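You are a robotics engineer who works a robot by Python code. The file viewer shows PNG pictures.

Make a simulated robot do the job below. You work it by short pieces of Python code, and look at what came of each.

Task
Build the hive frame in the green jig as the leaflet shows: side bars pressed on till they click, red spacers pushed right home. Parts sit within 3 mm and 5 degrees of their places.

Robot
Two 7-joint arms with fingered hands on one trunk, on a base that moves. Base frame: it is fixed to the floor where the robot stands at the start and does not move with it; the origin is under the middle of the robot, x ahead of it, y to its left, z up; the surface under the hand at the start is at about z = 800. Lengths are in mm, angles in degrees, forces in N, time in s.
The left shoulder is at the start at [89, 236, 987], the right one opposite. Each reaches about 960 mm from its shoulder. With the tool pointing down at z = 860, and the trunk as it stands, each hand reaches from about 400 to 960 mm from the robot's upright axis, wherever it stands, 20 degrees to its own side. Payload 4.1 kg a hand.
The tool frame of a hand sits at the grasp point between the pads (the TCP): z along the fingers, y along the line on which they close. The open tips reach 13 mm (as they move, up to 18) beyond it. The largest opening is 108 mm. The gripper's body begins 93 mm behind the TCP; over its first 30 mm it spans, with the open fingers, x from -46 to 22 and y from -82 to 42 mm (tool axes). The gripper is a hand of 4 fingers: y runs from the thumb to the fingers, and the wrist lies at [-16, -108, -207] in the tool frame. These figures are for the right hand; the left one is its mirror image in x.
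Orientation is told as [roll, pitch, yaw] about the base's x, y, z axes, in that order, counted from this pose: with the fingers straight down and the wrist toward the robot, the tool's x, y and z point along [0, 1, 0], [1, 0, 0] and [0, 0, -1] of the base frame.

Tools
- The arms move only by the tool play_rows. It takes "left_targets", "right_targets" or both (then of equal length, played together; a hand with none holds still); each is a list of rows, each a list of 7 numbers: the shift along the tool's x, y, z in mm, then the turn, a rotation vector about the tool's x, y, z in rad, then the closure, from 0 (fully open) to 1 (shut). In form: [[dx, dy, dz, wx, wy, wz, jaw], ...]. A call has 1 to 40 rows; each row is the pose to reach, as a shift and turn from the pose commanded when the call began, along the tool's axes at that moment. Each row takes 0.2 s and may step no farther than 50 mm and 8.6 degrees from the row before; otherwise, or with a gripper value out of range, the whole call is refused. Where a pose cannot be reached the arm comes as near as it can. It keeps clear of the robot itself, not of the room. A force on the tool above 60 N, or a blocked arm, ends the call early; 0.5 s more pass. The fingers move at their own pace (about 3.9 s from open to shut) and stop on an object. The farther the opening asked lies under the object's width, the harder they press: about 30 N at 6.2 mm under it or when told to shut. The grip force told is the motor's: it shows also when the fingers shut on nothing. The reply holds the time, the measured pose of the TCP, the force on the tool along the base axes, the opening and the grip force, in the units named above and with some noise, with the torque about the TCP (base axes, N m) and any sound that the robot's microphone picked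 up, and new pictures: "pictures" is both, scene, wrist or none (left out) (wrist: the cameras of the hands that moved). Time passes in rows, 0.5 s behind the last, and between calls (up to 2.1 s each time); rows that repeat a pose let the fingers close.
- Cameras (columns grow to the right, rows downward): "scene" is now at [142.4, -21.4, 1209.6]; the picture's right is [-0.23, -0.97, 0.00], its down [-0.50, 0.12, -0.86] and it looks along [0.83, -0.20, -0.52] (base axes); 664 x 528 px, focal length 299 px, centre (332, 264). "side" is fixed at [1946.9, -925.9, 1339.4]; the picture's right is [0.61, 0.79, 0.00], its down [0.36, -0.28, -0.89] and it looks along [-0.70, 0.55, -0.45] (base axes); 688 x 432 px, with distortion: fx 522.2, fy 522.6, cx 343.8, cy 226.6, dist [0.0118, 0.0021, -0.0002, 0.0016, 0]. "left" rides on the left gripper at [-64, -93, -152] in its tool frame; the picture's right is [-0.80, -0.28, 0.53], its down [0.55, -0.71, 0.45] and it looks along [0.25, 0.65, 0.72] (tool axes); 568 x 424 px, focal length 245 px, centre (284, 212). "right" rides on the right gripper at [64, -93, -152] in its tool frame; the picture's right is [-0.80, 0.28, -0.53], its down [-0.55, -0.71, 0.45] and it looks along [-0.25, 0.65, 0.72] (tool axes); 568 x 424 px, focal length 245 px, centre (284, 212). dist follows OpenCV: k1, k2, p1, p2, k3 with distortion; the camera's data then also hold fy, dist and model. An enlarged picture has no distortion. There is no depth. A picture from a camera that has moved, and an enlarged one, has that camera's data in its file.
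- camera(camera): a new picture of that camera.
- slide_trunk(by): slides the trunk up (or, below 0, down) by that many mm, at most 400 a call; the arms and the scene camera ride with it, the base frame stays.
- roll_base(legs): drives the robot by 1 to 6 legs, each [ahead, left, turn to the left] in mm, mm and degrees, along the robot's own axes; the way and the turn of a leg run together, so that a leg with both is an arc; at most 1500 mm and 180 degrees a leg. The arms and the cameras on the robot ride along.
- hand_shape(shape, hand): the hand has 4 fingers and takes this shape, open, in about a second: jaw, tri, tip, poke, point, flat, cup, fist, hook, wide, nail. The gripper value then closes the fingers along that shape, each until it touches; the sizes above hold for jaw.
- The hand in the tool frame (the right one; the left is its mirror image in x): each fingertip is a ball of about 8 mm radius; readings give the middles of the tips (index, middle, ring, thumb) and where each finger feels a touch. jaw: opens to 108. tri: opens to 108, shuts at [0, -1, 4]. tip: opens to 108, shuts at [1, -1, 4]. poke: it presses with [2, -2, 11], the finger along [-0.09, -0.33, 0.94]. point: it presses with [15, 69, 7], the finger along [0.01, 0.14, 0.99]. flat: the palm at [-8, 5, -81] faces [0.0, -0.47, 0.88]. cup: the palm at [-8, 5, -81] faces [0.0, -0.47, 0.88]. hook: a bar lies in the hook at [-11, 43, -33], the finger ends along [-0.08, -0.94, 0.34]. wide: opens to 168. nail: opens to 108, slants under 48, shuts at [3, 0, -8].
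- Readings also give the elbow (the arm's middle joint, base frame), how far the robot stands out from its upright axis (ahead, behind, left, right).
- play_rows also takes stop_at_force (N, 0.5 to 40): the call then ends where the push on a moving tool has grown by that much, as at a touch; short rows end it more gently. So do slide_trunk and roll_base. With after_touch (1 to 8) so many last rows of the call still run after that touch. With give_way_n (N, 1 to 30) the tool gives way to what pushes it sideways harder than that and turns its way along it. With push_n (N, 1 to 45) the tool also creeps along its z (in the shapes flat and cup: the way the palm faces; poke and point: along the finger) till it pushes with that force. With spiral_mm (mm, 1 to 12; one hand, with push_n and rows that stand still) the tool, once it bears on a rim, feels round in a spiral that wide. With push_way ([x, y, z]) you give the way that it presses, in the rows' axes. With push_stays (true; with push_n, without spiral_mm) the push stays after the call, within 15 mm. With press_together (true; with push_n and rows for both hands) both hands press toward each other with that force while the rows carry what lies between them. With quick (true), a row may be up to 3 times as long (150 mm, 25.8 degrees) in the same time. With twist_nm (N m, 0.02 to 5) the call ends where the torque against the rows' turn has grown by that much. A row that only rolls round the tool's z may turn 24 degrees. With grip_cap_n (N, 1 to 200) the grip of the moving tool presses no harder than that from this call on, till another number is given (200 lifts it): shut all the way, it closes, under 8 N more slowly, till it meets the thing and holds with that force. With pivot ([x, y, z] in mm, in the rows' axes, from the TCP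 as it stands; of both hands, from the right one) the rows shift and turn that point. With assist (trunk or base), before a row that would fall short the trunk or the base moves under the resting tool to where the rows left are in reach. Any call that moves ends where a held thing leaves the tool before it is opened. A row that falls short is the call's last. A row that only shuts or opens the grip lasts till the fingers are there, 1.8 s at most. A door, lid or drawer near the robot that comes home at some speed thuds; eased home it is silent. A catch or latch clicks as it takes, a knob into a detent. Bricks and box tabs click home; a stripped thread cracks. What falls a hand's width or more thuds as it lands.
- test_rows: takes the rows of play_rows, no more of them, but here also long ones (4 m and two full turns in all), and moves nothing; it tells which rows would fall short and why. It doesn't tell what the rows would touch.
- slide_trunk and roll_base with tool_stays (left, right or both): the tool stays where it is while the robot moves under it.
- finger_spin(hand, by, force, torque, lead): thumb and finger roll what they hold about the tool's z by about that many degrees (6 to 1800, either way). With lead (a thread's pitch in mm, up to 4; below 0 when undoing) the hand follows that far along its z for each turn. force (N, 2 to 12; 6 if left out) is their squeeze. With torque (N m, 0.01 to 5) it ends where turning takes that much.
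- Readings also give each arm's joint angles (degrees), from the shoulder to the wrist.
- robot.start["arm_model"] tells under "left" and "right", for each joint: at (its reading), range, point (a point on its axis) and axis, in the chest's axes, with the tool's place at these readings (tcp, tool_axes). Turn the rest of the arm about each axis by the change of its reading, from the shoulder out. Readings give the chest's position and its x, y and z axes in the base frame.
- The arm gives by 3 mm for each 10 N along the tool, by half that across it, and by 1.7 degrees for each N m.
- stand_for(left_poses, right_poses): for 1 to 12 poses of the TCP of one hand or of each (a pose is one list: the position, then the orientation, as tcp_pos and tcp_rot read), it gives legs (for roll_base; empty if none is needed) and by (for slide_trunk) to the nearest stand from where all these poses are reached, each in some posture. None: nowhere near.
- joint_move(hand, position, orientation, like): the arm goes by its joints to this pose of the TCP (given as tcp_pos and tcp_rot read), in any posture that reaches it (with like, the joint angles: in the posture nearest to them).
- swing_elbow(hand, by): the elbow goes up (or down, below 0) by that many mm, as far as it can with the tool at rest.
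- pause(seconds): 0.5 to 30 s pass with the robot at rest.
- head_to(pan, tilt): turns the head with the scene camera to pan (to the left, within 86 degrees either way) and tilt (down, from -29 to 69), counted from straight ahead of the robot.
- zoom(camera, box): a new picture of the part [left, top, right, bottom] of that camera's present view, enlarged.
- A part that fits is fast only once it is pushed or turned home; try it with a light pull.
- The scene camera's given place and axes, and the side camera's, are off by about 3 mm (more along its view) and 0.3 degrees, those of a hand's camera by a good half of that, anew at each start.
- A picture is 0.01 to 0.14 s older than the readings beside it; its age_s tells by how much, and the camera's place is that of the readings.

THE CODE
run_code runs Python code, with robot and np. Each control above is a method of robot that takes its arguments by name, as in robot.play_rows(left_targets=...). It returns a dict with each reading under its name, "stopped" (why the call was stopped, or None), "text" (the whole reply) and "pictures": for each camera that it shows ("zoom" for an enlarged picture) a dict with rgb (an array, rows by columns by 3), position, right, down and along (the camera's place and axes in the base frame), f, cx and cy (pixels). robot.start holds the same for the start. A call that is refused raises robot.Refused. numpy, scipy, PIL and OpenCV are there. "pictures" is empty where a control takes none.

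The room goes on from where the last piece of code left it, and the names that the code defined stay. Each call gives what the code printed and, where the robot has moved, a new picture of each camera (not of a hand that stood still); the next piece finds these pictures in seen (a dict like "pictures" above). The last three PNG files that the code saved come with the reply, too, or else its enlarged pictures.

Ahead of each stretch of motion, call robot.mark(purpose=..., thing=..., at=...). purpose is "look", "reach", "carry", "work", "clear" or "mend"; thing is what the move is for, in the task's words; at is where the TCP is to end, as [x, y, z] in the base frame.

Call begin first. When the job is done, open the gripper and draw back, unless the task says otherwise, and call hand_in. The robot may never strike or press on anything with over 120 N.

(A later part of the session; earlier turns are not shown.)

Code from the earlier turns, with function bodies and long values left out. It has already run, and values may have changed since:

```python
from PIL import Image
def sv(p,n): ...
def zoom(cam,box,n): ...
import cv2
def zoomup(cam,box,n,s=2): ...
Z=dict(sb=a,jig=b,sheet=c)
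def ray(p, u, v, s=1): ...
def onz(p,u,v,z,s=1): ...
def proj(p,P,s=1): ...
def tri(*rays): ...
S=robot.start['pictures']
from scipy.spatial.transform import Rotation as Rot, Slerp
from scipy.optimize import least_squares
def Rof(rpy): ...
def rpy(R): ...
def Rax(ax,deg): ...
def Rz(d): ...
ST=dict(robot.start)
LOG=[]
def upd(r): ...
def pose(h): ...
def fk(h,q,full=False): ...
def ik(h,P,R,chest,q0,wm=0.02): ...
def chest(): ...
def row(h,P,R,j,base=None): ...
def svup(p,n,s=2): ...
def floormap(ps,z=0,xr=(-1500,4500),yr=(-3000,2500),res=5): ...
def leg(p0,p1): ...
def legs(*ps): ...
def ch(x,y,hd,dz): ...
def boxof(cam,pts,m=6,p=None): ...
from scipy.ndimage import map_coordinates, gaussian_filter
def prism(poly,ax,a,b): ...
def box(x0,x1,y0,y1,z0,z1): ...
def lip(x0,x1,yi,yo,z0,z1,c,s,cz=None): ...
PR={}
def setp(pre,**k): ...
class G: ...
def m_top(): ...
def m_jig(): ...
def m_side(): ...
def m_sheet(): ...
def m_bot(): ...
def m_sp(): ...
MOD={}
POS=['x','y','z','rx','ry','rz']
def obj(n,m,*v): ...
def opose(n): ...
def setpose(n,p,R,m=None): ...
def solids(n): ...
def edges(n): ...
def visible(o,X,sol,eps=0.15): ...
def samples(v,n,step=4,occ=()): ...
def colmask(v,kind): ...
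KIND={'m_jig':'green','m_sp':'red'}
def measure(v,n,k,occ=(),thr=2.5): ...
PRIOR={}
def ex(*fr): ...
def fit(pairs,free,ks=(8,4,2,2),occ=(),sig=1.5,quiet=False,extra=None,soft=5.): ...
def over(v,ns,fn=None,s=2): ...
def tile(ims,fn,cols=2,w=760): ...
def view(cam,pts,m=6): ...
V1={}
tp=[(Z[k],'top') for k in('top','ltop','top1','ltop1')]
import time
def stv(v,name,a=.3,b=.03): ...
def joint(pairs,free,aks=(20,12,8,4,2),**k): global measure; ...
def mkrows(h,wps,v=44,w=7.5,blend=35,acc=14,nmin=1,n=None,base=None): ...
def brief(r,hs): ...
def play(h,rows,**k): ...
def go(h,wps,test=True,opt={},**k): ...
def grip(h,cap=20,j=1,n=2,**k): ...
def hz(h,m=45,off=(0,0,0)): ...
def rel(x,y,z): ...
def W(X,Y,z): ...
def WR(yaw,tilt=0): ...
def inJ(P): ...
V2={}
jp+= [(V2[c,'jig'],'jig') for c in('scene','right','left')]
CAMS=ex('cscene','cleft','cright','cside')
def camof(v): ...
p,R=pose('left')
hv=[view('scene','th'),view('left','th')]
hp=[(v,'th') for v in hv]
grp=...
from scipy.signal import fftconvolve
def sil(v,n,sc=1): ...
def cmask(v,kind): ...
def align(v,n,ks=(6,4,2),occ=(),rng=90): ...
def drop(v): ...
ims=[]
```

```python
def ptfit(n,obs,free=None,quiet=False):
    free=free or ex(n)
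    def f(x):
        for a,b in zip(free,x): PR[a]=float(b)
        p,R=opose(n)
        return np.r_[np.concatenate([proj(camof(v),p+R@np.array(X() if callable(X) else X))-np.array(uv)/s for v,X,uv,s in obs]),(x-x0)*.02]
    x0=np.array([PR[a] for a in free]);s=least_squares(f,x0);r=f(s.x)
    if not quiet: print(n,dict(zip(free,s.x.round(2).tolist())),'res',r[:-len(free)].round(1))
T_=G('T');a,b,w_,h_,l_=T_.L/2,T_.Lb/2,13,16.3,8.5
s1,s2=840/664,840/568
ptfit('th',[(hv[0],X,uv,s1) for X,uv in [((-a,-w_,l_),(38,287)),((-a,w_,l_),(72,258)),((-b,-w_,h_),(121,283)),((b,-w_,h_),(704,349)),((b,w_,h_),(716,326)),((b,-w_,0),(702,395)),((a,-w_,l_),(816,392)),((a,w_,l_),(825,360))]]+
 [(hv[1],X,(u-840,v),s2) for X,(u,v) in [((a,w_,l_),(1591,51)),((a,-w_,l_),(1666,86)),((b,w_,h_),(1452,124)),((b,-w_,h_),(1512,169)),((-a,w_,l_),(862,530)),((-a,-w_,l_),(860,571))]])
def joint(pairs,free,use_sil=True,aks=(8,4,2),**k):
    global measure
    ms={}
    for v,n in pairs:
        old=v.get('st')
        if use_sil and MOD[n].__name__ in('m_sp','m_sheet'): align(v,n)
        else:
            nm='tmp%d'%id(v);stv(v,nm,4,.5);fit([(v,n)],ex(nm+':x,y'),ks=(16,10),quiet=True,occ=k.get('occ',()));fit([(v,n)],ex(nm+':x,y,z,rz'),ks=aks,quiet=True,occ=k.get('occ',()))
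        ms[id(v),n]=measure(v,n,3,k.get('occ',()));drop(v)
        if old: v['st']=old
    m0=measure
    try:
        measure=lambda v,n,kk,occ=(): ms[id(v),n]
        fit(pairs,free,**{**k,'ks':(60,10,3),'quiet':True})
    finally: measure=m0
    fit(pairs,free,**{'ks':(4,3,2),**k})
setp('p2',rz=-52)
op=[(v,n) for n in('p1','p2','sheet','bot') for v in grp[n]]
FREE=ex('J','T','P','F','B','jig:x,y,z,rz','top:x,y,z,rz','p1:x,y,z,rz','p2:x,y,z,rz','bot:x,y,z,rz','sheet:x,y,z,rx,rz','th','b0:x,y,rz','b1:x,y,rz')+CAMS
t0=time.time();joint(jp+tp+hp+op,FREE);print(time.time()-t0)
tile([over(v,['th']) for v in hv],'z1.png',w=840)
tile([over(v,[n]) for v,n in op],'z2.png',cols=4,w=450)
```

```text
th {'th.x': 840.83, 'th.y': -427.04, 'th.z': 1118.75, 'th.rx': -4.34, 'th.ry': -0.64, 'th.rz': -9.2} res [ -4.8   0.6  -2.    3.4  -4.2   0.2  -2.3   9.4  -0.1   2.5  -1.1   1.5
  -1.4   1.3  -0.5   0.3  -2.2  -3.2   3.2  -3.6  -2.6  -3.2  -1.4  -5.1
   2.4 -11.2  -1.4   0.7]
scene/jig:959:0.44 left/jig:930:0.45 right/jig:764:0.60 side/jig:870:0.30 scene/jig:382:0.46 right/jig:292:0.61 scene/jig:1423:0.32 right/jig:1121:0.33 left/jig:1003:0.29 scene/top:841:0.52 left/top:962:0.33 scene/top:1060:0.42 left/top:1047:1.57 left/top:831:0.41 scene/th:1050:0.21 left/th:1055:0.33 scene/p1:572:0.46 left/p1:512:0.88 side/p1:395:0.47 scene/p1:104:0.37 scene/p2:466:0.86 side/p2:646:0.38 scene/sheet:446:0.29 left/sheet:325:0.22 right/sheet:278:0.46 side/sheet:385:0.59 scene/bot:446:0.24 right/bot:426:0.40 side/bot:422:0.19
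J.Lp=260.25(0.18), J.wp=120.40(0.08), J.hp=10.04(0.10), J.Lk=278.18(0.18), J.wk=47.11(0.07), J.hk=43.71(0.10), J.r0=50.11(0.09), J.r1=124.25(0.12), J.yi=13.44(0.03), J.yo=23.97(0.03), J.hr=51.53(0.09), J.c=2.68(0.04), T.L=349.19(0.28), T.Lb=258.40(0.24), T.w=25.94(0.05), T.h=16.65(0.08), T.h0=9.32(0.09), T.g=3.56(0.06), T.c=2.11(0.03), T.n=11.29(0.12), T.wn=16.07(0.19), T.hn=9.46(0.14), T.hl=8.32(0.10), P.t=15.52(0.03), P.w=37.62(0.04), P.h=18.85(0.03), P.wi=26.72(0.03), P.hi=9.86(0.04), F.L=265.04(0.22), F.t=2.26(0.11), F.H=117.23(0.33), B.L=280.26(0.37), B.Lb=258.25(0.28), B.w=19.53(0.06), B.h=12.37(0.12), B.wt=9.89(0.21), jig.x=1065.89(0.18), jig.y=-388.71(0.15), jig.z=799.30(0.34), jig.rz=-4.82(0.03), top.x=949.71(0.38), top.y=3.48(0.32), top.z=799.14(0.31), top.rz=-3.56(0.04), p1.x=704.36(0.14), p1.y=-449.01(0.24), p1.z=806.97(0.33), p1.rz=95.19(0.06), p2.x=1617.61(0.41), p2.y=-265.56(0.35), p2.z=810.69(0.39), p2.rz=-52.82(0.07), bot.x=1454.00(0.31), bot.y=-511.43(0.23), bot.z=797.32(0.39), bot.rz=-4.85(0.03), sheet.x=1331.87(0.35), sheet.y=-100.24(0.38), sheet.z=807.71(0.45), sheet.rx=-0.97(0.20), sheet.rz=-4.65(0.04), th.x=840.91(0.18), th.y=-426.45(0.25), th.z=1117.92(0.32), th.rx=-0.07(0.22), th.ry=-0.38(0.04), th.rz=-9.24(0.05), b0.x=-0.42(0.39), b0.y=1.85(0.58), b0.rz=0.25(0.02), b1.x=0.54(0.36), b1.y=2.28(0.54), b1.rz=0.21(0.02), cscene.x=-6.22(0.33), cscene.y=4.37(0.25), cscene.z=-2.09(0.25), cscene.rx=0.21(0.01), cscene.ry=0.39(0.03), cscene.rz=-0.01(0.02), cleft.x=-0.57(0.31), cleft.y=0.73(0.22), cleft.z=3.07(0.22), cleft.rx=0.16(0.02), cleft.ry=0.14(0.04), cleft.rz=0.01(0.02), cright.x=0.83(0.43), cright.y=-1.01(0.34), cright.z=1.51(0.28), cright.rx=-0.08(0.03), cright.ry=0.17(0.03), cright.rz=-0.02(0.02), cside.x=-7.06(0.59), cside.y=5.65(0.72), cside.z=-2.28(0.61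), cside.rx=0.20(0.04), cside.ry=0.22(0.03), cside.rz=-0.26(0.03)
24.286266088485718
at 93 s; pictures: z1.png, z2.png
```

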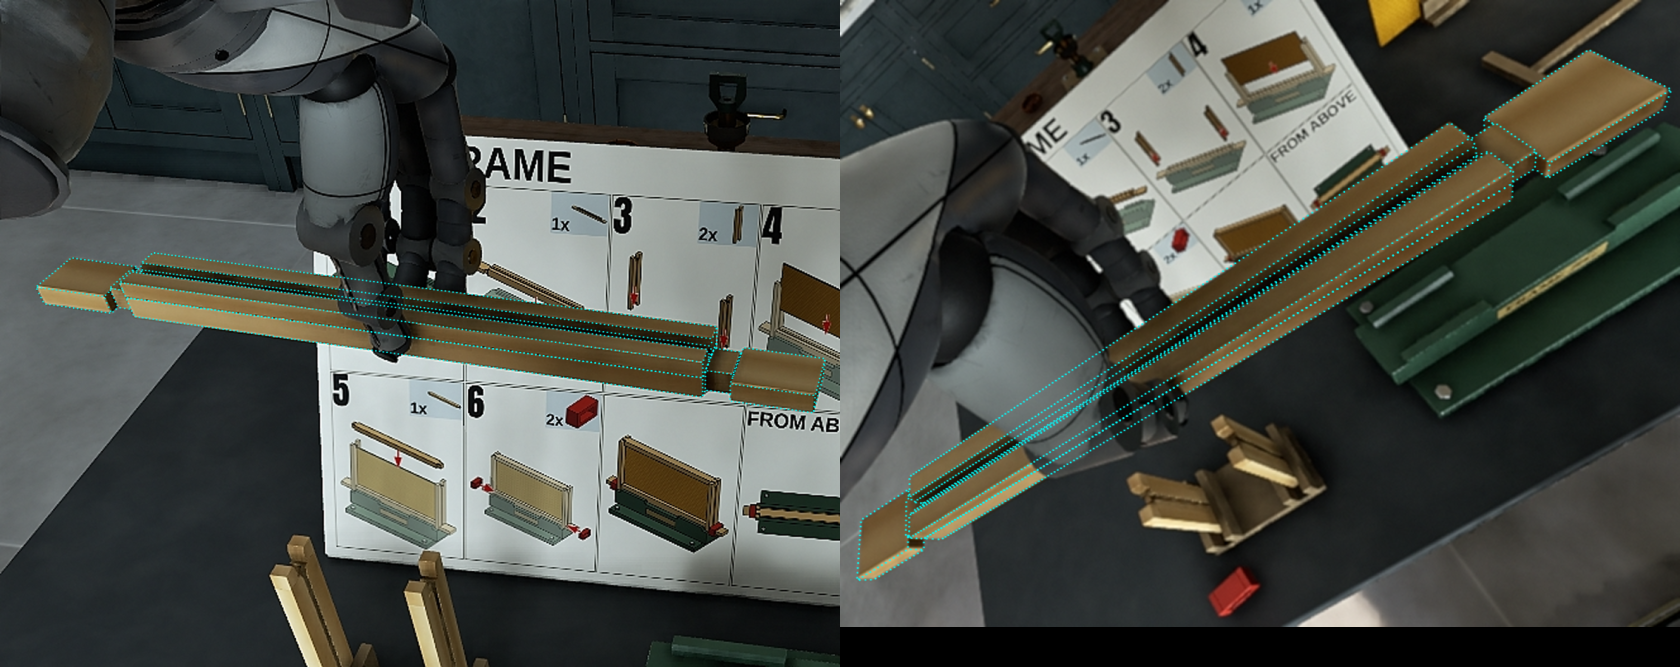

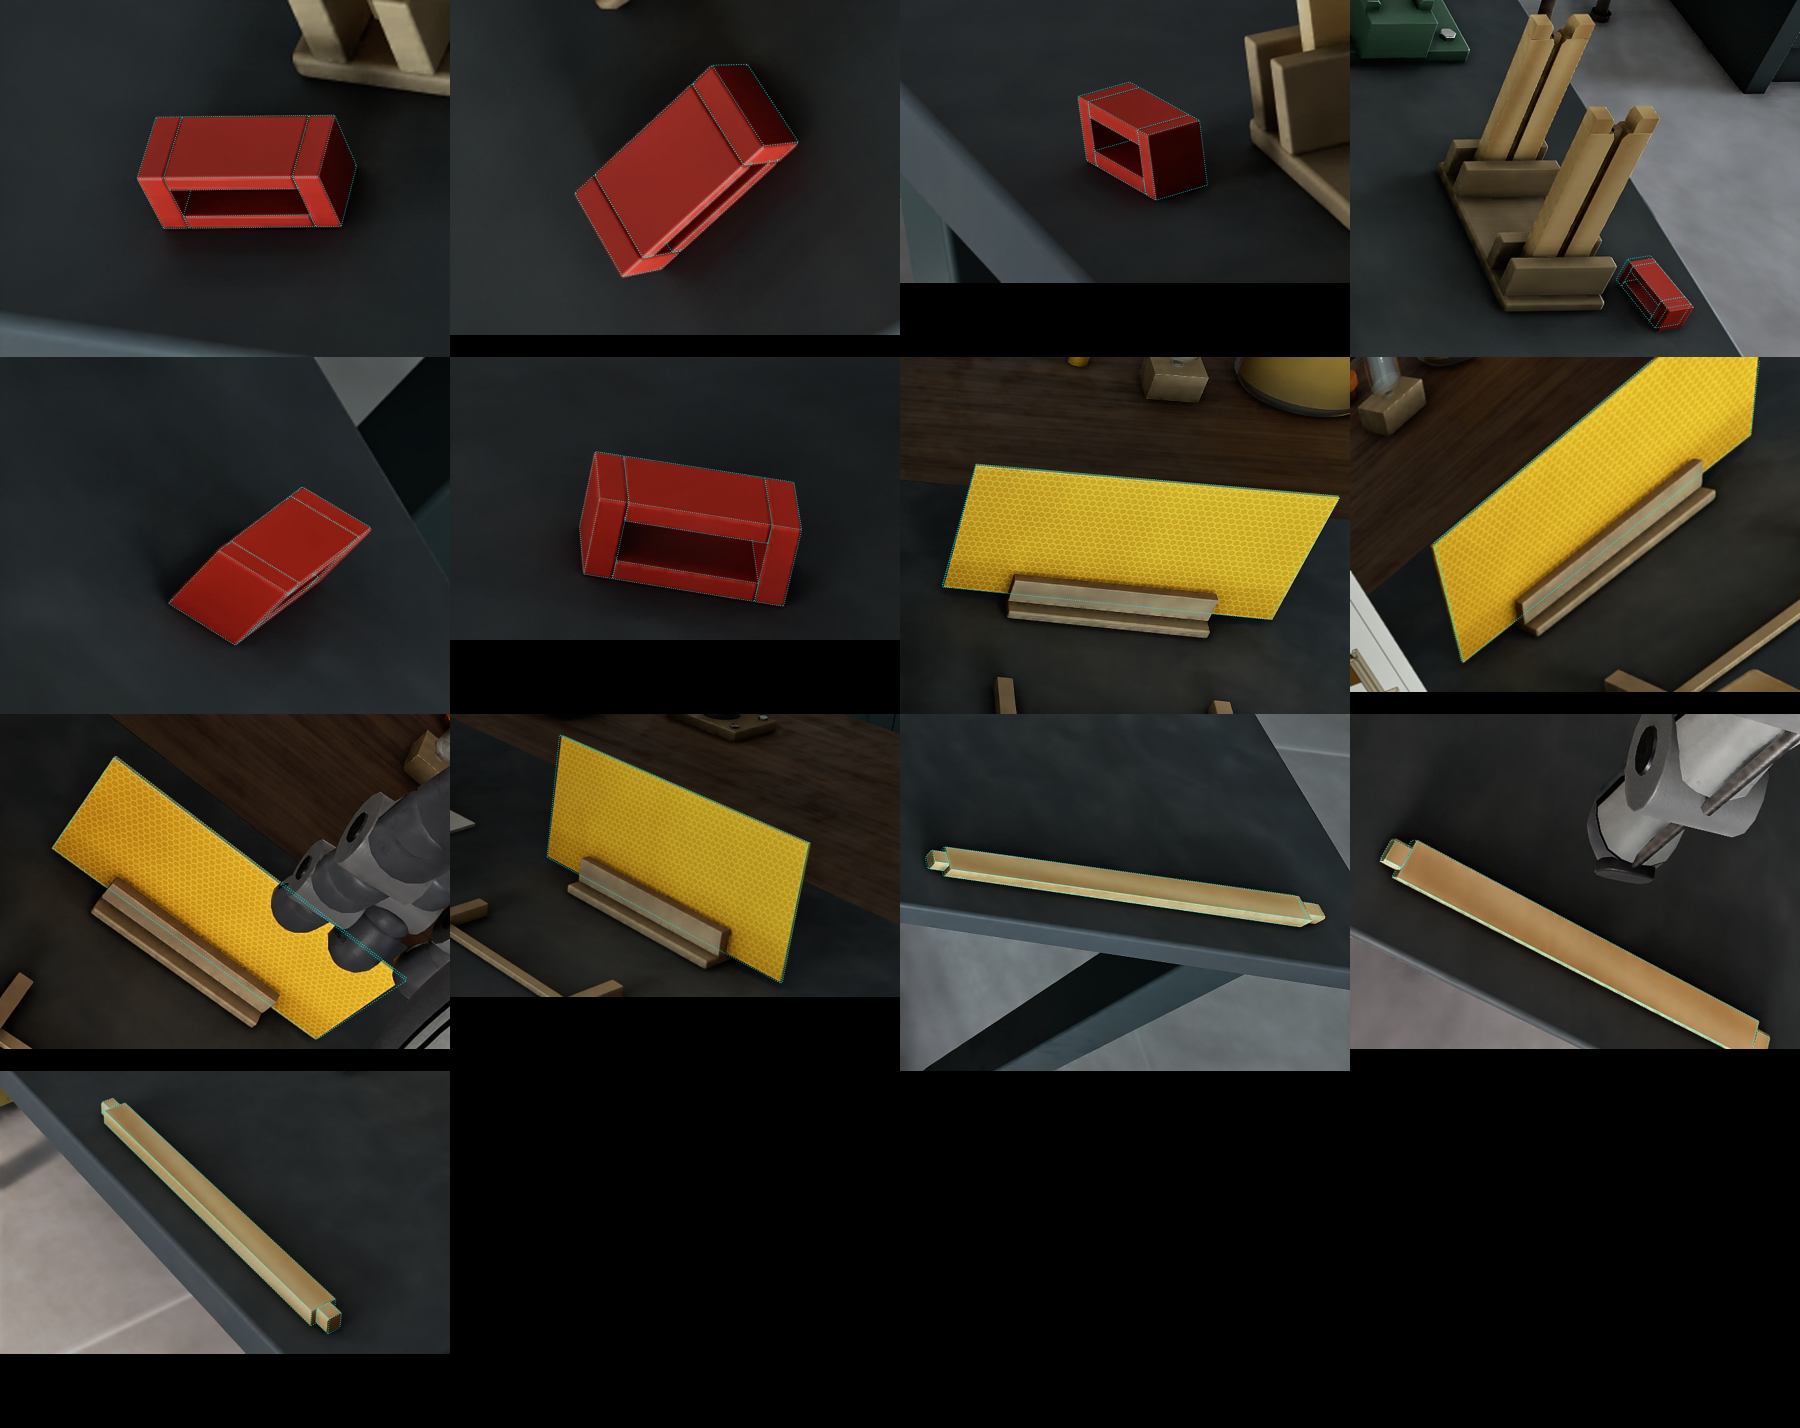

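```python
np.set_printoptions(precision=2,suppress=True)
rr=robot.camera(camera='left');print(rr.keys())
def intool(v,st,h):
    p,R=np.array(st[h+'_tcp_pos']),Rof(st[h+'_tcp_rot']);return R.T@(v['position']-p),R.T@v['along']*100
st1=[l for l in LOG if abs(l.get('t',0)-11.6)<.05][0]
for h in('left','right'): print(h,intool(S[h],robot.start,h),intool(V1[h,'jig'],st1,h),intool(V2[h,'jig'],ST,h))
for c in('scene','side','left','right'):
    setp('f'+c,k=0);PRIOR['f'+c+'.k']=(0,.7);setp('w'+c,**dict(zip(POS,[0]*6)))
    for k in POS: PRIOR['w'+c+'.'+k]=PRIOR['c'+c+'.'+k]
def camof(v):
    R=np.array([v['right'],v['down'],v['along']]).T;p=np.array(v['position'],float)
    dp,dR=opose('c'+v['cam']);p=p+R@dp;R=R@dR
    dp,dR=opose('w'+v['cam']);p=p+dp;R=dR@R
    if v.get('st','')+'.x' in PR:
        dp,dR=opose(v['st']);p=p+R@dp;R=R@dR
    if 'stand' in v:
        dp,dR=opose(v['stand']);p=dR@p+dp;R=dR@R
    return dict(position=p,right=R[:,0],down=R[:,1],along=R[:,2],f=v['f']*(1+PR['f'+v['cam']+'.k']/100),cx=v['cx'],cy=v['cy'])
# freeze measurements
def premeasure(pairs,occ=(),coarse=True):
    out=[]
    for v,n in pairs:
        old=v.get('st')
        if coarse and MOD[n].__name__ in('m_sp',): align(v,n)
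        else:
            nm='tmp%d'%id(v);stv(v,nm,4,.5);fit([(v,n)],ex(nm+':x,y'),ks=(10,6) if coarse else (5,),quiet=True,occ=occ);fit([(v,n)],ex(nm+':x,y,z,rz'),ks=(4,2),quiet=True,occ=occ)
        out.append((v,n,measure(v,n,3,occ)));drop(v)
        if old: v['st']=old
    return out
def solve(ms,free,ks=(10,3),**k):
    global measure
    m0=measure;d={(id(v),n):m for v,n,m in ms}
    try:
        measure=lambda v,n,kk,occ=(): d[id(v),n]
        fit([(v,n) for v,n,m in ms],free,ks=ks,**k)
    finally: measure=m0
MS=premeasure(jp+tp+hp+op)
for s in('b0','b1'): setp(s,**dict(zip(POS,[0]*6)))
OB=ex('J:Lp,wp,Lk,wk,r1,hk,hr,yi,yo','T:L,Lb,w,h','P:t,w,h,wi','F:L,H','B:L,Lb,w,h','jig:x,y,z,rz','top:x,y,z,rz','p1:x,y,z,rz','p2:x,y,z,rz','bot:x,y,z,rz','sheet:x,y,z,rx,rz','th')
FOC=ex('fscene','fside','fleft','fright')
P0=dict(PR)
print('--focal');solve(MS,OB+CAMS+FOC);PA=dict(PR);PR.update(P0)
print('--world');solve(MS,OB+CAMS+ex('wscene:x,y,z','wleft:x,y,z','wright:x,y,z'));PB=dict(PR)
```

```text
dict_keys(['stopped', 'text', 'taken', 'pictures'])
left (array([ -64.4 ,  -93.76, -151.34]), array([24.96, 65.06, 71.73])) (array([ -63.88,  -93.89, -152.48]), array([24.81, 65.  , 71.83])) (array([ -65.48,  -94.26, -152.29]), array([24.99, 65.01, 71.76]))
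right (array([  63.8 ,  -92.67, -152.14]), array([-24.99,  65.  ,  71.76])) (array([  64.67,  -90.36, -151.29]), array([-25.05,  64.92,  71.81])) (array([  62.65,  -93.92, -150.88]), array([-24.82,  64.93,  71.88]))
--focal
scene/jig:999:0.56 left/jig:944:0.44 right/jig:772:0.48 side/jig:881:0.34 scene/jig:385:0.58 right/jig:324:0.58 scene/jig:1423:0.34 right/jig:1142:0.38 left/jig:1104:0.35 scene/top:851:0.95 left/top:1015:0.43 scene/top:1066:0.61 left/top:1102:0.95 left/top:897:0.51 scene/th:1059:0.26 left/th:1054:0.46 scene/p1:576:0.54 left/p1:536:0.86 side/p1:400:0.61 scene/p1:167:3.44 scene/p2:522:1.02 side/p2:652:0.44 scene/sheet:460:0.33 left/sheet:336:0.40 right/sheet:297:0.37 side/sheet:398:0.29 scene/bot:461:0.24 right/bot:430:0.54 side/bot:425:0.16
J.Lp=259.93(0.14), J.wp=120.23(0.06), J.Lk=277.89(0.13), J.wk=47.10(0.06), J.r1=124.06(0.09), J.hk=43.61(0.06), J.hr=51.45(0.05), J.yi=13.43(0.02), J.yo=23.94(0.03), T.L=349.86(0.24), T.Lb=258.82(0.20), T.w=26.04(0.04), T.h=16.63(0.05), P.t=15.59(0.02), P.w=37.59(0.03), P.h=18.80(0.03), P.wi=26.74(0.03), F.L=264.93(0.15), F.H=115.41(0.24), B.L=282.18(0.35), B.Lb=260.14(0.26), B.w=19.62(0.06), B.h=12.30(0.11), jig.x=1063.76(0.07), jig.y=-390.22(0.04), jig.z=799.06(0.32), jig.rz=-4.63(0.01), top.x=950.07(0.13), top.y=0.03(0.05), top.z=796.91(0.28), top.rz=-3.54(0.02), p1.x=703.00(0.08), p1.y=-451.74(0.09), p1.z=806.49(0.31), p1.rz=95.27(0.05), p2.x=1615.33(0.20), p2.y=-263.72(0.20), p2.z=809.58(0.37), p2.rz=-52.98(0.06), bot.x=1453.45(0.20), bot.y=-511.53(0.14), bot.z=797.01(0.38), bot.rz=-4.64(0.02), sheet.x=1327.94(0.11), sheet.y=-101.90(0.27), sheet.z=808.30(0.43), sheet.rx=-2.11(0.15), sheet.rz=-4.37(0.03), th.x=838.46(0.15), th.y=-429.78(0.12), th.z=1118.26(0.32), th.rx=-0.19(0.20), th.ry=-0.40(0.04), th.rz=-8.99(0.04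), cscene.x=-7.56(0.25), cscene.y=7.55(0.21), cscene.z=-12.59(0.63), cscene.rx=0.34(0.01), cscene.ry=0.31(0.02), cscene.rz=-0.21(0.01), cleft.x=-0.48(0.27), cleft.y=3.77(0.16), cleft.z=0.94(0.28), cleft.rx=0.05(0.01), cleft.ry=0.06(0.02), cleft.rz=-0.21(0.01), cright.x=-1.24(0.40), cright.y=-2.29(0.33), cright.z=2.33(0.41), cright.rx=-0.06(0.02), cright.ry=0.09(0.03), cright.rz=-0.27(0.02), cside.x=-2.21(0.45), cside.y=6.58(0.66), cside.z=-16.78(1.32), cside.rx=0.27(0.03), cside.ry=-0.17(0.02), cside.rz=-0.37(0.02), fscene.k=1.53(0.07), fside.k=1.65(0.12), fleft.k=0.50(0.05), fright.k=-0.35(0.07)
--world
scene/jig:999:0.42 left/jig:944:0.53 right/jig:772:0.40 side/jig:881:0.31 scene/jig:385:0.49 right/jig:324:0.44 scene/jig:1423:0.35 right/jig:1142:0.31 left/jig:1104:0.33 scene/top:851:0.50 left/top:1015:0.33 scene/top:1066:0.30 left/top:1102:0.33 left/top:897:0.33 scene/th:1059:0.27 left/th:1054:0.38 scene/p1:576:0.51 left/p1:536:0.74 side/p1:400:0.49 scene/p1:167:0.33 scene/p2:522:1.02 side/p2:652:0.52 scene/sheet:460:0.23 left/sheet:336:0.44 right/sheet:297:0.20 side/sheet:398:0.25 scene/bot:461:0.16 right/bot:430:0.37 side/bot:425:0.11
J.Lp=259.92(0.13), J.wp=120.04(0.05), J.Lk=277.88(0.13), J.wk=47.03(0.06), J.r1=123.99(0.09), J.hk=43.77(0.06), J.hr=51.63(0.05), J.yi=13.42(0.02), J.yo=23.88(0.03), T.L=349.34(0.22), T.Lb=258.63(0.18), T.w=26.06(0.04), T.h=16.56(0.05), P.t=15.59(0.02), P.w=37.56(0.04), P.h=18.77(0.03), P.wi=26.72(0.03), F.L=264.22(0.13), F.H=115.16(0.21), B.L=280.05(0.28), B.Lb=258.14(0.21), B.w=19.46(0.06), B.h=12.32(0.11), jig.x=1065.10(0.93), jig.y=-388.68(0.92), jig.z=800.45(0.35), jig.rz=-4.58(0.02), top.x=950.90(0.94), top.y=1.61(0.92), top.z=799.56(0.35), top.rz=-3.40(0.02), p1.x=704.01(0.93), p1.y=-450.84(0.93), p1.z=808.44(0.35), p1.rz=95.36(0.05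), p2.x=1614.43(0.94), p2.y=-261.87(0.93), p2.z=810.01(0.39), p2.rz=-53.03(0.06), bot.x=1453.07(0.94), bot.y=-509.38(0.93), bot.z=799.25(0.39), bot.rz=-4.56(0.02), sheet.x=1328.86(0.93), sheet.y=-99.78(0.94), sheet.z=808.26(0.42), sheet.rx=-2.45(0.13), sheet.rz=-4.53(0.03), th.x=841.54(0.93), th.y=-427.21(0.93), th.z=1119.33(0.37), th.rx=-0.33(0.19), th.ry=-0.33(0.04), th.rz=-8.98(0.04), cscene.x=-3.04(0.25), cscene.y=4.01(0.64), cscene.z=-0.52(0.53), cscene.rx=0.11(0.01), cscene.ry=-0.06(0.02), cscene.rz=-0.20(0.01), cleft.x=-0.31(0.86), cleft.y=0.94(0.72), cleft.z=0.14(1.13), cleft.rx=-0.13(0.01), cleft.ry=-0.08(0.02), cleft.rz=-0.10(0.01), cright.x=0.21(0.89), cright.y=0.07(0.74), cright.z=0.27(1.16), cright.rx=0.14(0.02), cright.ry=0.02(0.03), cright.rz=-0.13(0.02), cside.x=0.50(0.97), cside.y=2.06(0.75), cside.z=0.96(0.95), cside.rx=0.09(0.03), cside.ry=-0.20(0.02), cside.rz=-0.18(0.02), wscene.x=1.31(0.93), wscene.y=-0.04(0.92), wscene.z=2.22(0.90), wleft.x=1.54(0.93), wleft.y=1.68(0.92), wleft.z=-0.14(1.59), wright.x=1.14(0.93), wright.y=2.02(0.92), wright.z=-0.16(1.61)
at 93 s; pictures: none, as the robot has not moved
```

```python
WP=ex('wscene:x,y,z','wleft:x,y,z','wright:x,y,z');WRo=ex('wscene:rx,ry,rz','wleft:rx,ry,rz','wright:rx,ry,rz')
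CP=ex('cscene:x,y,z','cleft:x,y,z','cright:x,y,z');CR=ex('cscene:rx,ry,rz','cleft:rx,ry,rz','cright:rx,ry,rz')
def score(ms):
    o=[]
    for v,n,(I,T,M,N) in ms:
        E=edges(n);X=E[I,0]+T[:,None]*(E[I,1]-E[I,0]);o.append(((proj(camof(v),X)-M)*N).sum(1))
    r=np.concatenate(o);return round(float(np.log1p(r**2).sum()),1)
VAR={}
for nm,fr in dict(cam=CP+CR,world=WP+WRo,wp_cr=WP+CR,cam_b=CP+CR+ex('b0','b1'),all=WP+WRo+CP+CR).items():
    PR.update(PB)
    for k in WP+WRo+CP+CR:
        if k not in fr: PR[k]=0.
    solve(MS,OB+ex('cside')+fr,quiet=True,ks=(30,3));VAR[nm]=dict(PR)
    print(nm,score(MS),{k:round(PR[k],2) for k in fr+ex('jig:x,y,z','p1:z','p2:z','bot:z','top:z','th:x,y,z')})
```

```text
cam 9937.3 {'cscene.x': -6.67, 'cscene.y': 6.85, 'cscene.z': -0.79, 'cleft.x': 1.15, 'cleft.y': 4.0, 'cleft.z': 3.52, 'cright.x': -1.43, 'cright.y': -0.27, 'cright.z': 2.28, 'cscene.rx': 0.21, 'cscene.ry': 0.22, 'cscene.rz': -0.17, 'cleft.rx': 0.04, 'cleft.ry': -0.05, 'cleft.rz': -0.11, 'cright.rx': 0.0, 'cright.ry': -0.01, 'cright.rz': -0.1, 'jig.x': 1063.38, 'jig.y': -390.37, 'jig.z': 797.8, 'p1.z': 804.96, 'p2.z': 809.24, 'bot.z': 796.68, 'top.z': 797.25, 'th.x': 839.2, 'th.y': -429.21, 'th.z': 1116.04}
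world 9114.0 {'wscene.x': 0.35, 'wscene.y': -0.04, 'wscene.z': -0.5, 'wleft.x': 3.0, 'wleft.y': 2.79, 'wleft.z': -0.72, 'wright.x': 0.52, 'wright.y': 4.64, 'wright.z': 0.96, 'wscene.rx': 0.05, 'wscene.ry': -0.09, 'wscene.rz': 0.3, 'wleft.rx': 0.0, 'wleft.ry': 0.09, 'wleft.rz': 0.25, 'wright.rx': -0.03, 'wright.ry': -0.1, 'wright.rz': 0.02, 'jig.x': 1065.49, 'jig.y': -387.1, 'jig.z': 801.44, 'p1.z': 809.16, 'p2.z': 811.43, 'bot.z': 804.13, 'top.z': 798.51, 'th.x': 842.98, 'th.y': -425.77, 'th.z': 1119.51}
wp_cr 8520.8 {'wscene.x': 1.18, 'wscene.y': 0.77, 'wscene.z': 0.14, 'wleft.x': 1.61, 'wleft.y': 3.15, 'wleft.z': -0.6, 'wright.x': 0.9, 'wright.y': 3.53, 'wright.z': -1.3, 'cscene.rx': 0.0, 'cscene.ry': -0.24, 'cscene.rz': -0.31, 'cleft.rx': -0.18, 'cleft.ry': -0.13, 'cleft.rz': -0.23, 'cright.rx': 0.32, 'cright.ry': 0.11, 'cright.rz': -0.21, 'jig.x': 1065.39, 'jig.y': -386.54, 'jig.z': 801.64, 'p1.z': 809.99, 'p2.z': 810.63, 'bot.z': 801.0, 'top.z': 798.47, 'th.x': 843.15, 'th.y': -426.31, 'th.z': 1120.56}
cam_b 9235.3 {'cscene.x': -5.47, 'cscene.y': 5.11, 'cscene.z': -0.61, 'cleft.x': 0.59, 'cleft.y': 2.25, 'cleft.z': 4.31, 'cright.x': -1.59, 'cright.y': -0.55, 'cright.z': 2.52, 'cscene.rx': 0.06, 'cscene.ry': 0.27, 'cscene.rz': -0.05, 'cleft.rx': -0.05, 'cleft.ry': 0.23, 'cleft.rz': -0.05, 'cright.rx': -0.2, 'cright.ry': 0.09, 'cright.rz': -0.12, 'b0.x': 3.3, 'b0.y': 0.45, 'b0.z': 1.81, 'b0.rx': 0.03, 'b0.ry': -0.01, 'b0.rz': 0.07, 'b1.x': 2.42, 'b1.y': 1.36, 'b1.z': 3.19, 'b1.rx': 0.09, 'b1.ry': 0.02, 'b1.rz': 0.08, 'jig.x': 1065.07, 'jig.y': -391.16, 'jig.z': 798.42, 'p1.z': 806.47, 'p2.z': 808.95, 'bot.z': 797.35, 'top.z': 798.49, 'th.x': 841.06, 'th.y': -428.22, 'th.z': 1116.15}
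all 6680.4 {'wscene.x': 0.79, 'wscene.y': -0.03, 'wscene.z': 4.0, 'wleft.x': 1.84, 'wleft.y': 1.62, 'wleft.z': -0.23, 'wright.x': 1.1, 'wright.y': 0.99, 'wright.z': -0.54, 'wscene.rx': 0.04, 'wscene.ry': 0.12, 'wscene.rz': 0.12, 'wleft.rx': 0.07, 'wleft.ry': 0.23, 'wleft.rz': 0.3, 'wright.rx': 0.15, 'wright.ry': 0.12, 'wright.rz': 0.1, 'cscene.x': -3.72, 'cscene.y': 6.91, 'cscene.z': 0.59, 'cleft.x': -0.73, 'cleft.y': 2.07, 'cleft.z': -0.65, 'cright.x': -0.57, 'cright.y': 0.23, 'cright.z': -0.65, 'cscene.rx': 0.29, 'cscene.ry': 0.08, 'cscene.rz': -0.15, 'cleft.rx': 0.21, 'cleft.ry': 0.0, 'cleft.rz': 0.03, 'cright.rx': 0.17, 'cright.ry': 0.15, 'cright.rz': -0.01, 'jig.x': 1063.35, 'jig.y': -387.93, 'jig.z': 801.11, 'p1.z': 808.95, 'p2.z': 810.64, 'bot.z': 799.29, 'top.z': 799.02, 'th.x': 840.12, 'th.y': -427.48, 'th.z': 1120.03}
at 93 s; pictures: none, as the robot has not moved
```

```python
PR.update(PB)
for k in WP+WRo: PR[k]=0.
sts=set()
for v in [Z[k] for k in('top','scjig','ltop','rjig','top1','ltop1')]+[v for v in V1.values() if v]:
    nm='o'+v['stand']+v['cam'];stv(v,nm,2,.12);sts.add(nm)
stv(tp[-1][0],'ohov',2,.12);sts.add('ohov')
PRIOR.update({'p1.z':(809.4,.2),'p2.z':(809.4,.2),'bot.z':(800,.2),'jig.z':(800,.2),'top.z':(800,.2)})
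solve(MS,OB+CAMS+ex(*sts),ks=(30,3),quiet=True);print(score(MS))
fit(jp+tp+hp+op,sorted(set(OB+ex('T','B','P','F')))+CAMS+ex(*sts),ks=(3,2))
p,R=pose('left');q,Q=opose('th');print('bar in tool',R.T@(q-p),R.T@Q)
Image.fromarray(np.hstack([cv2.resize(V2['scene','sB']['rgb'],None,fx=1.5,fy=1.5,interpolation=cv2.INTER_CUBIC)])).save('z1.png')
```

```text
6405.7
scene/jig:951:0.32 left/jig:935:0.36 right/jig:771:0.34 side/jig:853:0.26 scene/jig:385:0.29 right/jig:319:0.27 scene/jig:1421:0.31 right/jig:1144:0.27 left/jig:1016:0.28 scene/top:845:0.43 left/top:975:0.28 scene/top:1062:0.25 left/top:1051:0.25 left/top:833:0.30 scene/th:1053:0.25 left/th:1050:0.45 scene/p1:572:0.43 left/p1:535:0.55 side/p1:396:0.56 scene/p1:169:0.29 scene/p2:462:0.72 side/p2:638:0.40 scene/sheet:459:0.18 left/sheet:334:0.24 right/sheet:291:0.16 side/sheet:399:0.23 scene/bot:461:0.22 right/bot:426:0.34 side/bot:425:0.18
B.L=280.10(0.44), B.Lb=258.13(0.37), B.h=12.20(0.11), B.w=19.45(0.06), B.wt=9.91(0.21), F.H=115.14(0.25), F.L=264.50(0.32), F.t=2.34(0.10), J.Lk=278.07(0.33), J.Lp=259.93(0.32), J.hk=43.85(0.07), J.hr=51.67(0.07), J.r1=124.02(0.17), J.wk=47.08(0.08), J.wp=120.02(0.15), J.yi=13.43(0.03), J.yo=23.88(0.04), P.h=18.80(0.04), P.hi=9.88(0.04), P.t=15.57(0.03), P.w=37.42(0.06), P.wi=26.75(0.04), T.L=349.57(0.49), T.Lb=258.77(0.38), T.c=2.09(0.03), T.g=3.68(0.05), T.h=16.50(0.08), T.h0=9.31(0.09), T.hl=8.22(0.10), T.hn=9.39(0.13), T.n=11.32(0.11), T.w=26.12(0.06), T.wn=16.21(0.17), bot.rz=-4.95(0.07), bot.x=1449.75(0.77), bot.y=-512.79(0.79), bot.z=799.43(0.15), jig.rz=-4.94(0.06), jig.x=1062.57(0.51), jig.y=-389.47(0.53), jig.z=800.65(0.12), p1.rz=94.93(0.09), p1.x=701.17(0.63), p1.y=-449.33(0.63), p1.z=808.95(0.14), p2.rz=-53.44(0.09), p2.x=1613.08(0.86), p2.y=-265.75(0.86), p2.z=809.80(0.15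), sheet.rx=-2.48(0.13), sheet.rz=-4.95(0.07), sheet.x=1328.41(0.63), sheet.y=-101.78(0.66), sheet.z=808.54(0.26), th.rx=-0.17(0.22), th.ry=-0.23(0.05), th.rz=-9.30(0.08), th.x=838.93(0.55), th.y=-426.95(0.58), th.z=1119.60(0.41), top.rz=-3.68(0.07), top.x=950.96(0.57), top.y=0.99(0.52), top.z=799.97(0.18), cscene.x=-6.53(0.83), cscene.y=4.00(0.47), cscene.z=-2.68(1.00), cscene.rx=0.24(0.03), cscene.ry=0.15(0.05), cscene.rz=0.09(0.05), cleft.x=-2.15(0.59), cleft.y=1.29(0.47), cleft.z=1.34(0.72), cleft.rx=0.11(0.04), cleft.ry=0.01(0.05), cleft.rz=0.16(0.05), cright.x=-1.18(0.74), cright.y=-0.27(0.56), cright.z=-1.02(0.76), cright.rx=0.06(0.05), cright.ry=0.20(0.05), cright.rz=0.22(0.05), cside.x=-8.58(1.41), cside.y=1.84(0.66), cside.z=0.41(1.56), cside.rx=0.11(0.03), cside.ry=0.15(0.06), cside.rz=-0.01(0.04), ob0right.x=-1.97(0.96), ob0right.y=-1.37(1.09), ob0right.z=-0.02(1.38), ob0right.rx=-0.06(0.09), ob0right.ry=-0.19(0.08), ob0right.rz=0.11(0.08), ob1scene.x=0.04(0.83), ob1scene.y=-2.44(0.73), ob1scene.z=2.51(0.62), ob1scene.rx=-0.14(0.04), ob1scene.ry=0.05(0.04), ob1scene.rz=-0.09(0.03), ob1left.x=-0.38(0.79), ob1left.y=0.87(0.85), ob1left.z=-0.49(0.58), ob1left.rx=-0.14(0.04), ob1left.ry=0.06(0.06), ob1left.rz=-0.09(0.05), ohov.x=0.02(0.93), ohov.y=1.93(0.89), ohov.z=-2.50(0.73), ohov.rx=-0.07(0.10), ohov.ry=0.02(0.10), ohov.rz=-0.05(0.05), ob0left.x=-1.63(1.05), ob0left.y=-1.04(0.83), ob0left.z=1.05(0.93), ob0left.rx=-0.16(0.05), ob0left.ry=0.07(0.09), ob0left.rz=-0.06(0.08), ob0scene.x=0.62(0.90), ob0scene.y=-1.91(0.74), ob0scene.z=0.66(0.76), ob0scene.rx=-0.14(0.04), ob0scene.ry=-0.01(0.04), ob0scene.rz=-0.01(0.04), ob1right.x=-3.04(1.07), ob1right.y=0.82(0.97), ob1right.z=-1.68(1.04), ob1right.rx=-0.07(0.06), ob1right.ry=-0.02(0.07), ob1right.rz=-0.05(0.05)
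bar in tool [ 0.71 -2.91 16.1 ] [[-1.    0.01  0.  ]
 [ 0.01  1.    0.  ]
 [-0.    0.   -1.  ]]
at 93 s; pictures: z1.png
```

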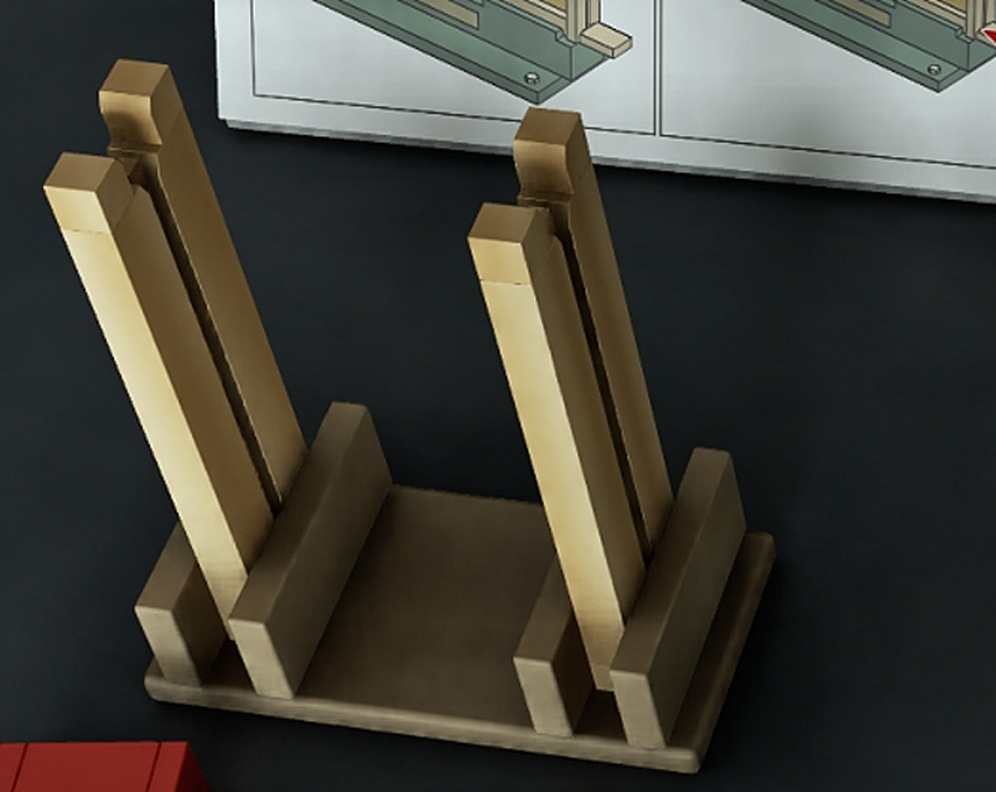

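```python
CAL=dict(PR)
HELD={}
def hold(h,n):
    p,R=pose(h);q,Q=opose(n);HELD[h]=(n,R.T@(q-p),R.T@Q);return HELD[h]
def follow(h):
    n,a,A=HELD[h];p,R=pose(h);setpose(n,p+R@a,R@A)
def tcpfor(h,q,Q):
    n,a,A=HELD[h];R=Q@A.T;return np.array(q)-R@a,R
def RJ_(): return opose('jig')[1]
def relJ(n):
    q,Q=opose(n);return np.r_[inJ(q),Rot.from_matrix(RJ_().T@Q).as_euler('xyz',degrees=True)]
NS=[0]
def relfit(vs,ns,free,anchors=('jig',),ks=(5,3,2),a=1.,b=.08,quiet=False,pre=True):
    NS[0]+=1;st=set()
    for v in vs: nm='s%d%s'%(NS[0],v['cam']);stv(v,nm,a if v['cam']!='side' else .2,b if v['cam']!='side' else .01);st.add(nm)
    occ=tuple(ns)+tuple(anchors)
    if pre and anchors: fit([(v,n) for v in vs for n in anchors],ex(*st),ks=(10,5,3),occ=occ,quiet=True)
    if pre: fit([(v,n) for v in vs for n in ns],free,ks=(10,6),occ=occ,quiet=True)
    prs=[(v,n) for v in vs for n in occ]
    fit(prs,free+ex(*st),ks=ks,occ=occ,quiet=True)
    if not quiet:
        o=[]
        for v,n in prs:
            I,T,M,N=measure(v,n,3,occ)
            if len(I): E=edges(n);X=E[I,0]+T[:,None]*(E[I,1]-E[I,0]);o.append(f"{v['cam']}/{n}:{len(I)}:{np.median(abs(((proj(camof(v),X)-M)*N).sum(1))):.2f}")
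        print(' '.join(o))
        for s in sorted(st): print(s,np.array([PR[k] for k in ex(s)]))
        for n in ns: print(n,'in jig frame',relJ(n))
hold('left','th')
P,R=tcpfor('left',W(0,0,861),RJ_())
r=go('left',[(W(-35,-5,1020),R,1),(P+[0,0,50],R,1),(P,R,1)]);print(P,rpy(R),ST['left_joint angles'])
```

```text
t: 96.5 | left_tcp_pos: [1062.2, -386.1, 876.2] | left_tcp_rot: [0.1, -0.4, 84.7] | left_force: [-0.7, -0.2, -1.1] | left_moment: [0.0, -0.01, 0.02] | left_grip_width: 18.7 | left_grip_force: 20.1 | left_fingertips: [[-8.2, 14.8, 4.6], [9.9, 14.9, 4.3], [27.1, 14.3, -0.1], [0.9, -20.7, 2.9]] | left_touch: [[-8.2, 9.8, 4.0], [9.1, 9.5, 4.4], [26.9, 9.0, -0.3], [0.8, -15.9, 2.8]] | stopped: None
[1063.58 -386.69  877.1 ] [ 0.14 -0.17 84.66] [70.8, 28.8, -82.9, 118.5, 33.6, -92.2, 101.2]
at 96 s; pictures: scene, left, side
```

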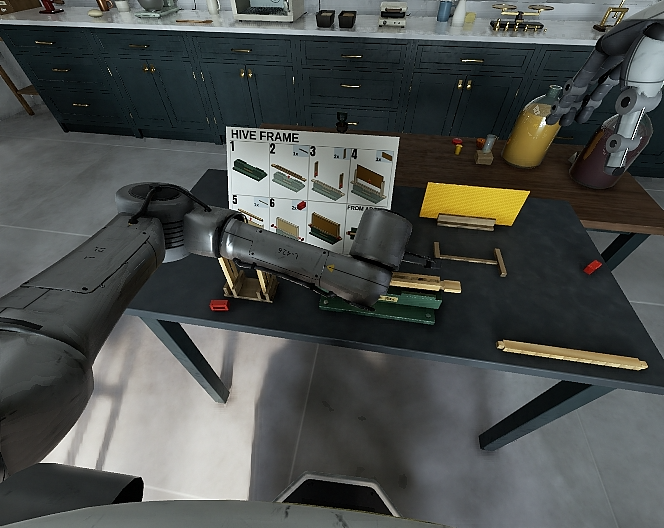

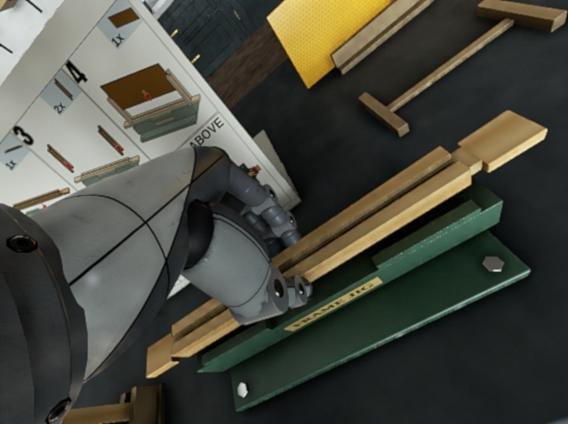

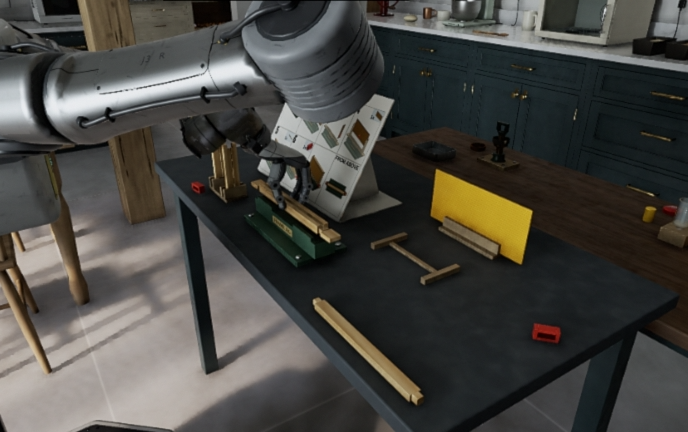

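```python
follow('left');print(relJ('th'))
def both(*ns): return np.concatenate([edges(n).reshape(-1,3) for n in ns])
vs=[view(c,both('jig','th')) for c in('scene','left','right','side')]
relfit(vs,['th'],ex('th'))
tile([over(v,['th','jig']) for v in vs],'z1.png',w=840)
```

```text
[ -1.42   0.53 860.08   0.23  -0.04   0.04]
scene/th:511:0.25 scene/jig:477:0.25 left/th:1076:0.50 left/jig:654:0.25 right/th:762:0.50 right/jig:421:0.25 side/th:775:0.25 side/jig:526:0.50
s1left [ 1.19  0.57 -1.48  0.07 -0.06  0.  ]
s1right [ 0.4   1.   -0.65 -0.06  0.03  0.02]
s1scene [ 0.04 -0.2  -0.18 -0.01  0.01  0.03]
s1side [-0.01 -0.01  0.03 -0.   -0.    0.  ]
th in jig frame [ -1.28   0.14 861.1   -0.42   0.07   0.91]
at 96 s; pictures: z1.png
```

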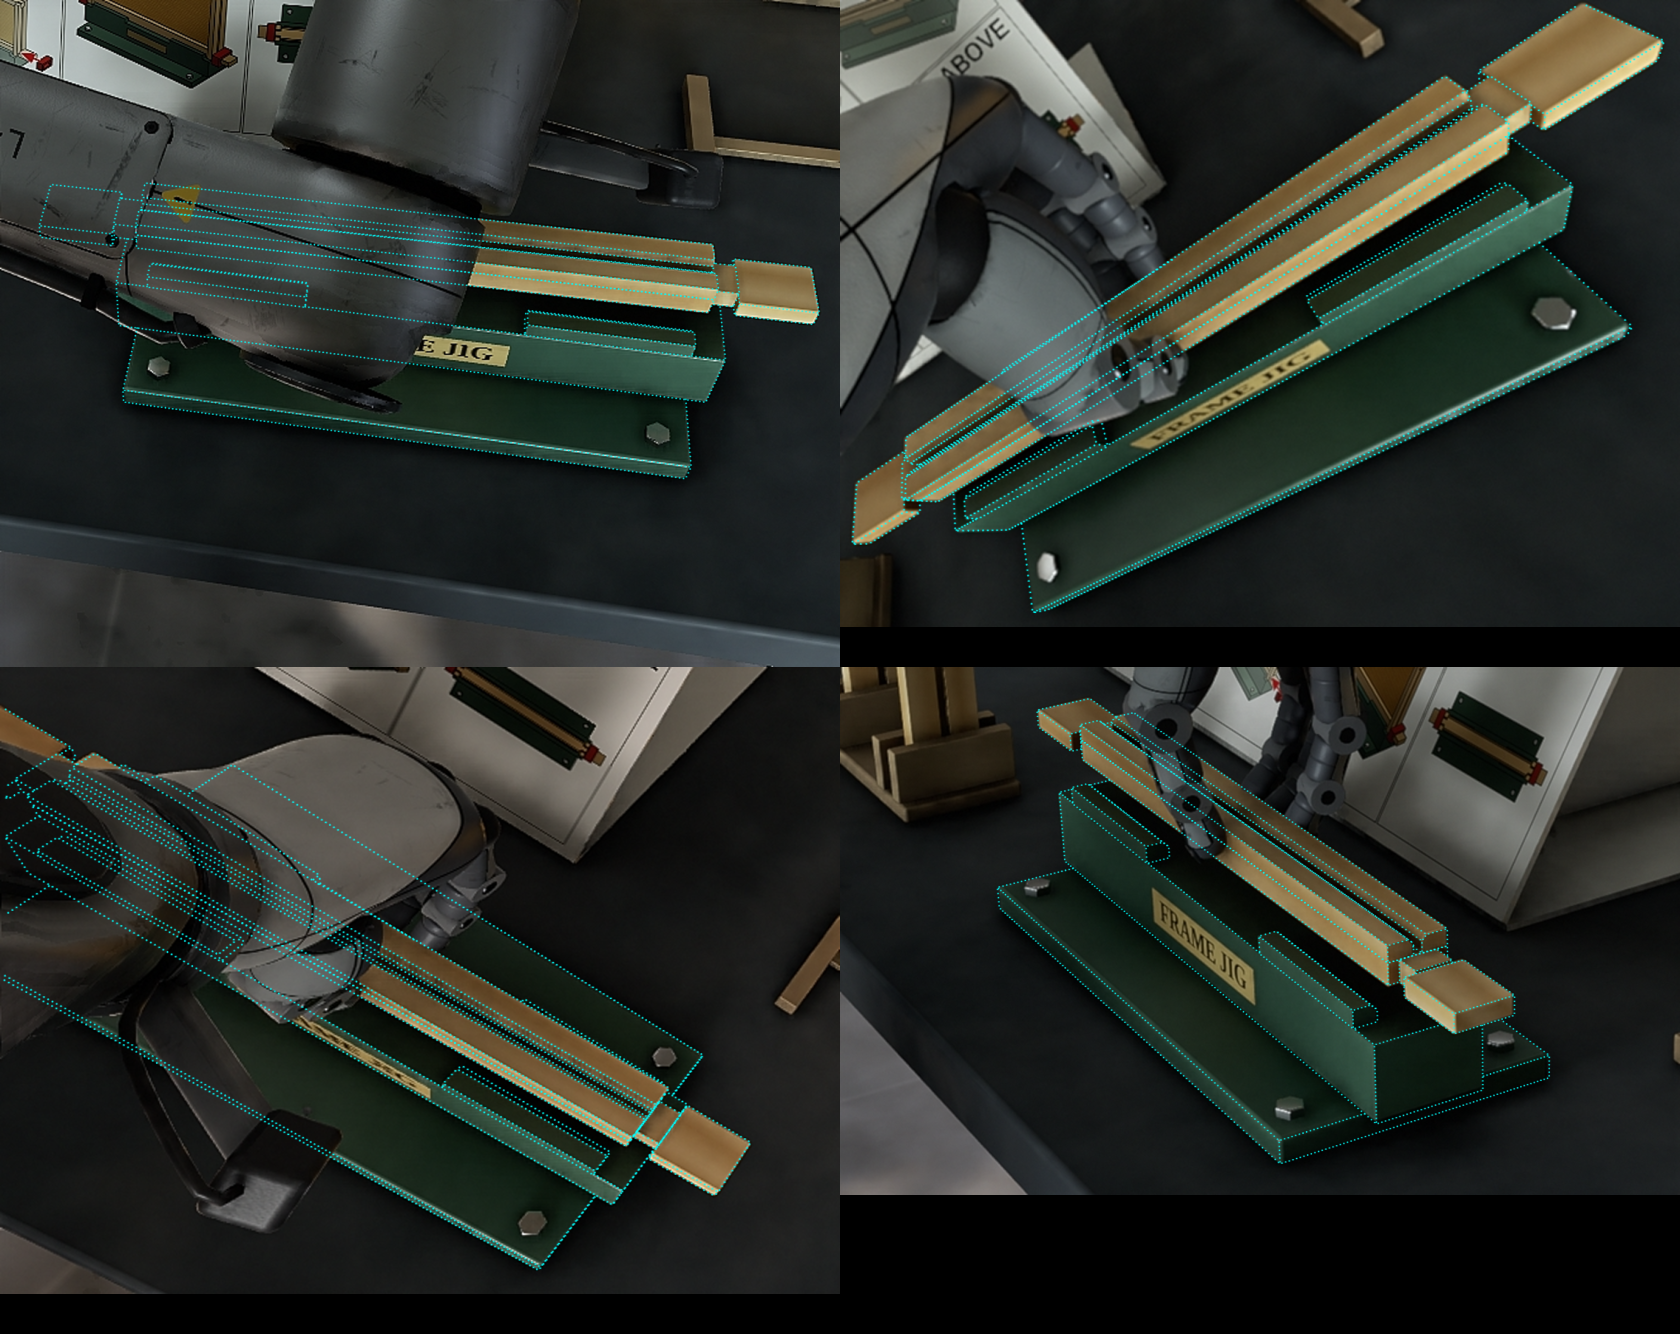

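```python
ZJ=PR['jig.z']+PR['J.hk'];print(ZJ)
hold('left','th')
rows=[row('left',*tcpfor('left',W(0,0,z),RJ_()),1) for z in (859,856,853,850,847.5,845.5,844.3,843.5)]
r=play('left',rows,stop_at_force=6)
```

```text
844.494653119598
t: 98.6 | left_tcp_pos: [1063.7, -387.7, 860.4] | left_tcp_rot: [0.3, -0.7, 83.7] | left_force: [-0.6, 0.5, 2.1] | left_moment: [-0.03, 0.0, 0.04] | left_grip_width: 18.7 | left_grip_force: 20.0 | left_fingertips: [[-8.8, 14.8, 4.3], [9.9, 14.9, 4.3], [27.9, 14.7, 0.0], [0.9, -20.7, 2.9]] | left_touch: [[-9.3, 9.5, 3.3], [8.6, 9.9, 4.2], [27.4, 9.2, 0.8], [1.0, -15.8, 3.1]] | stopped: None
at 99 s; pictures: scene, left, side
```

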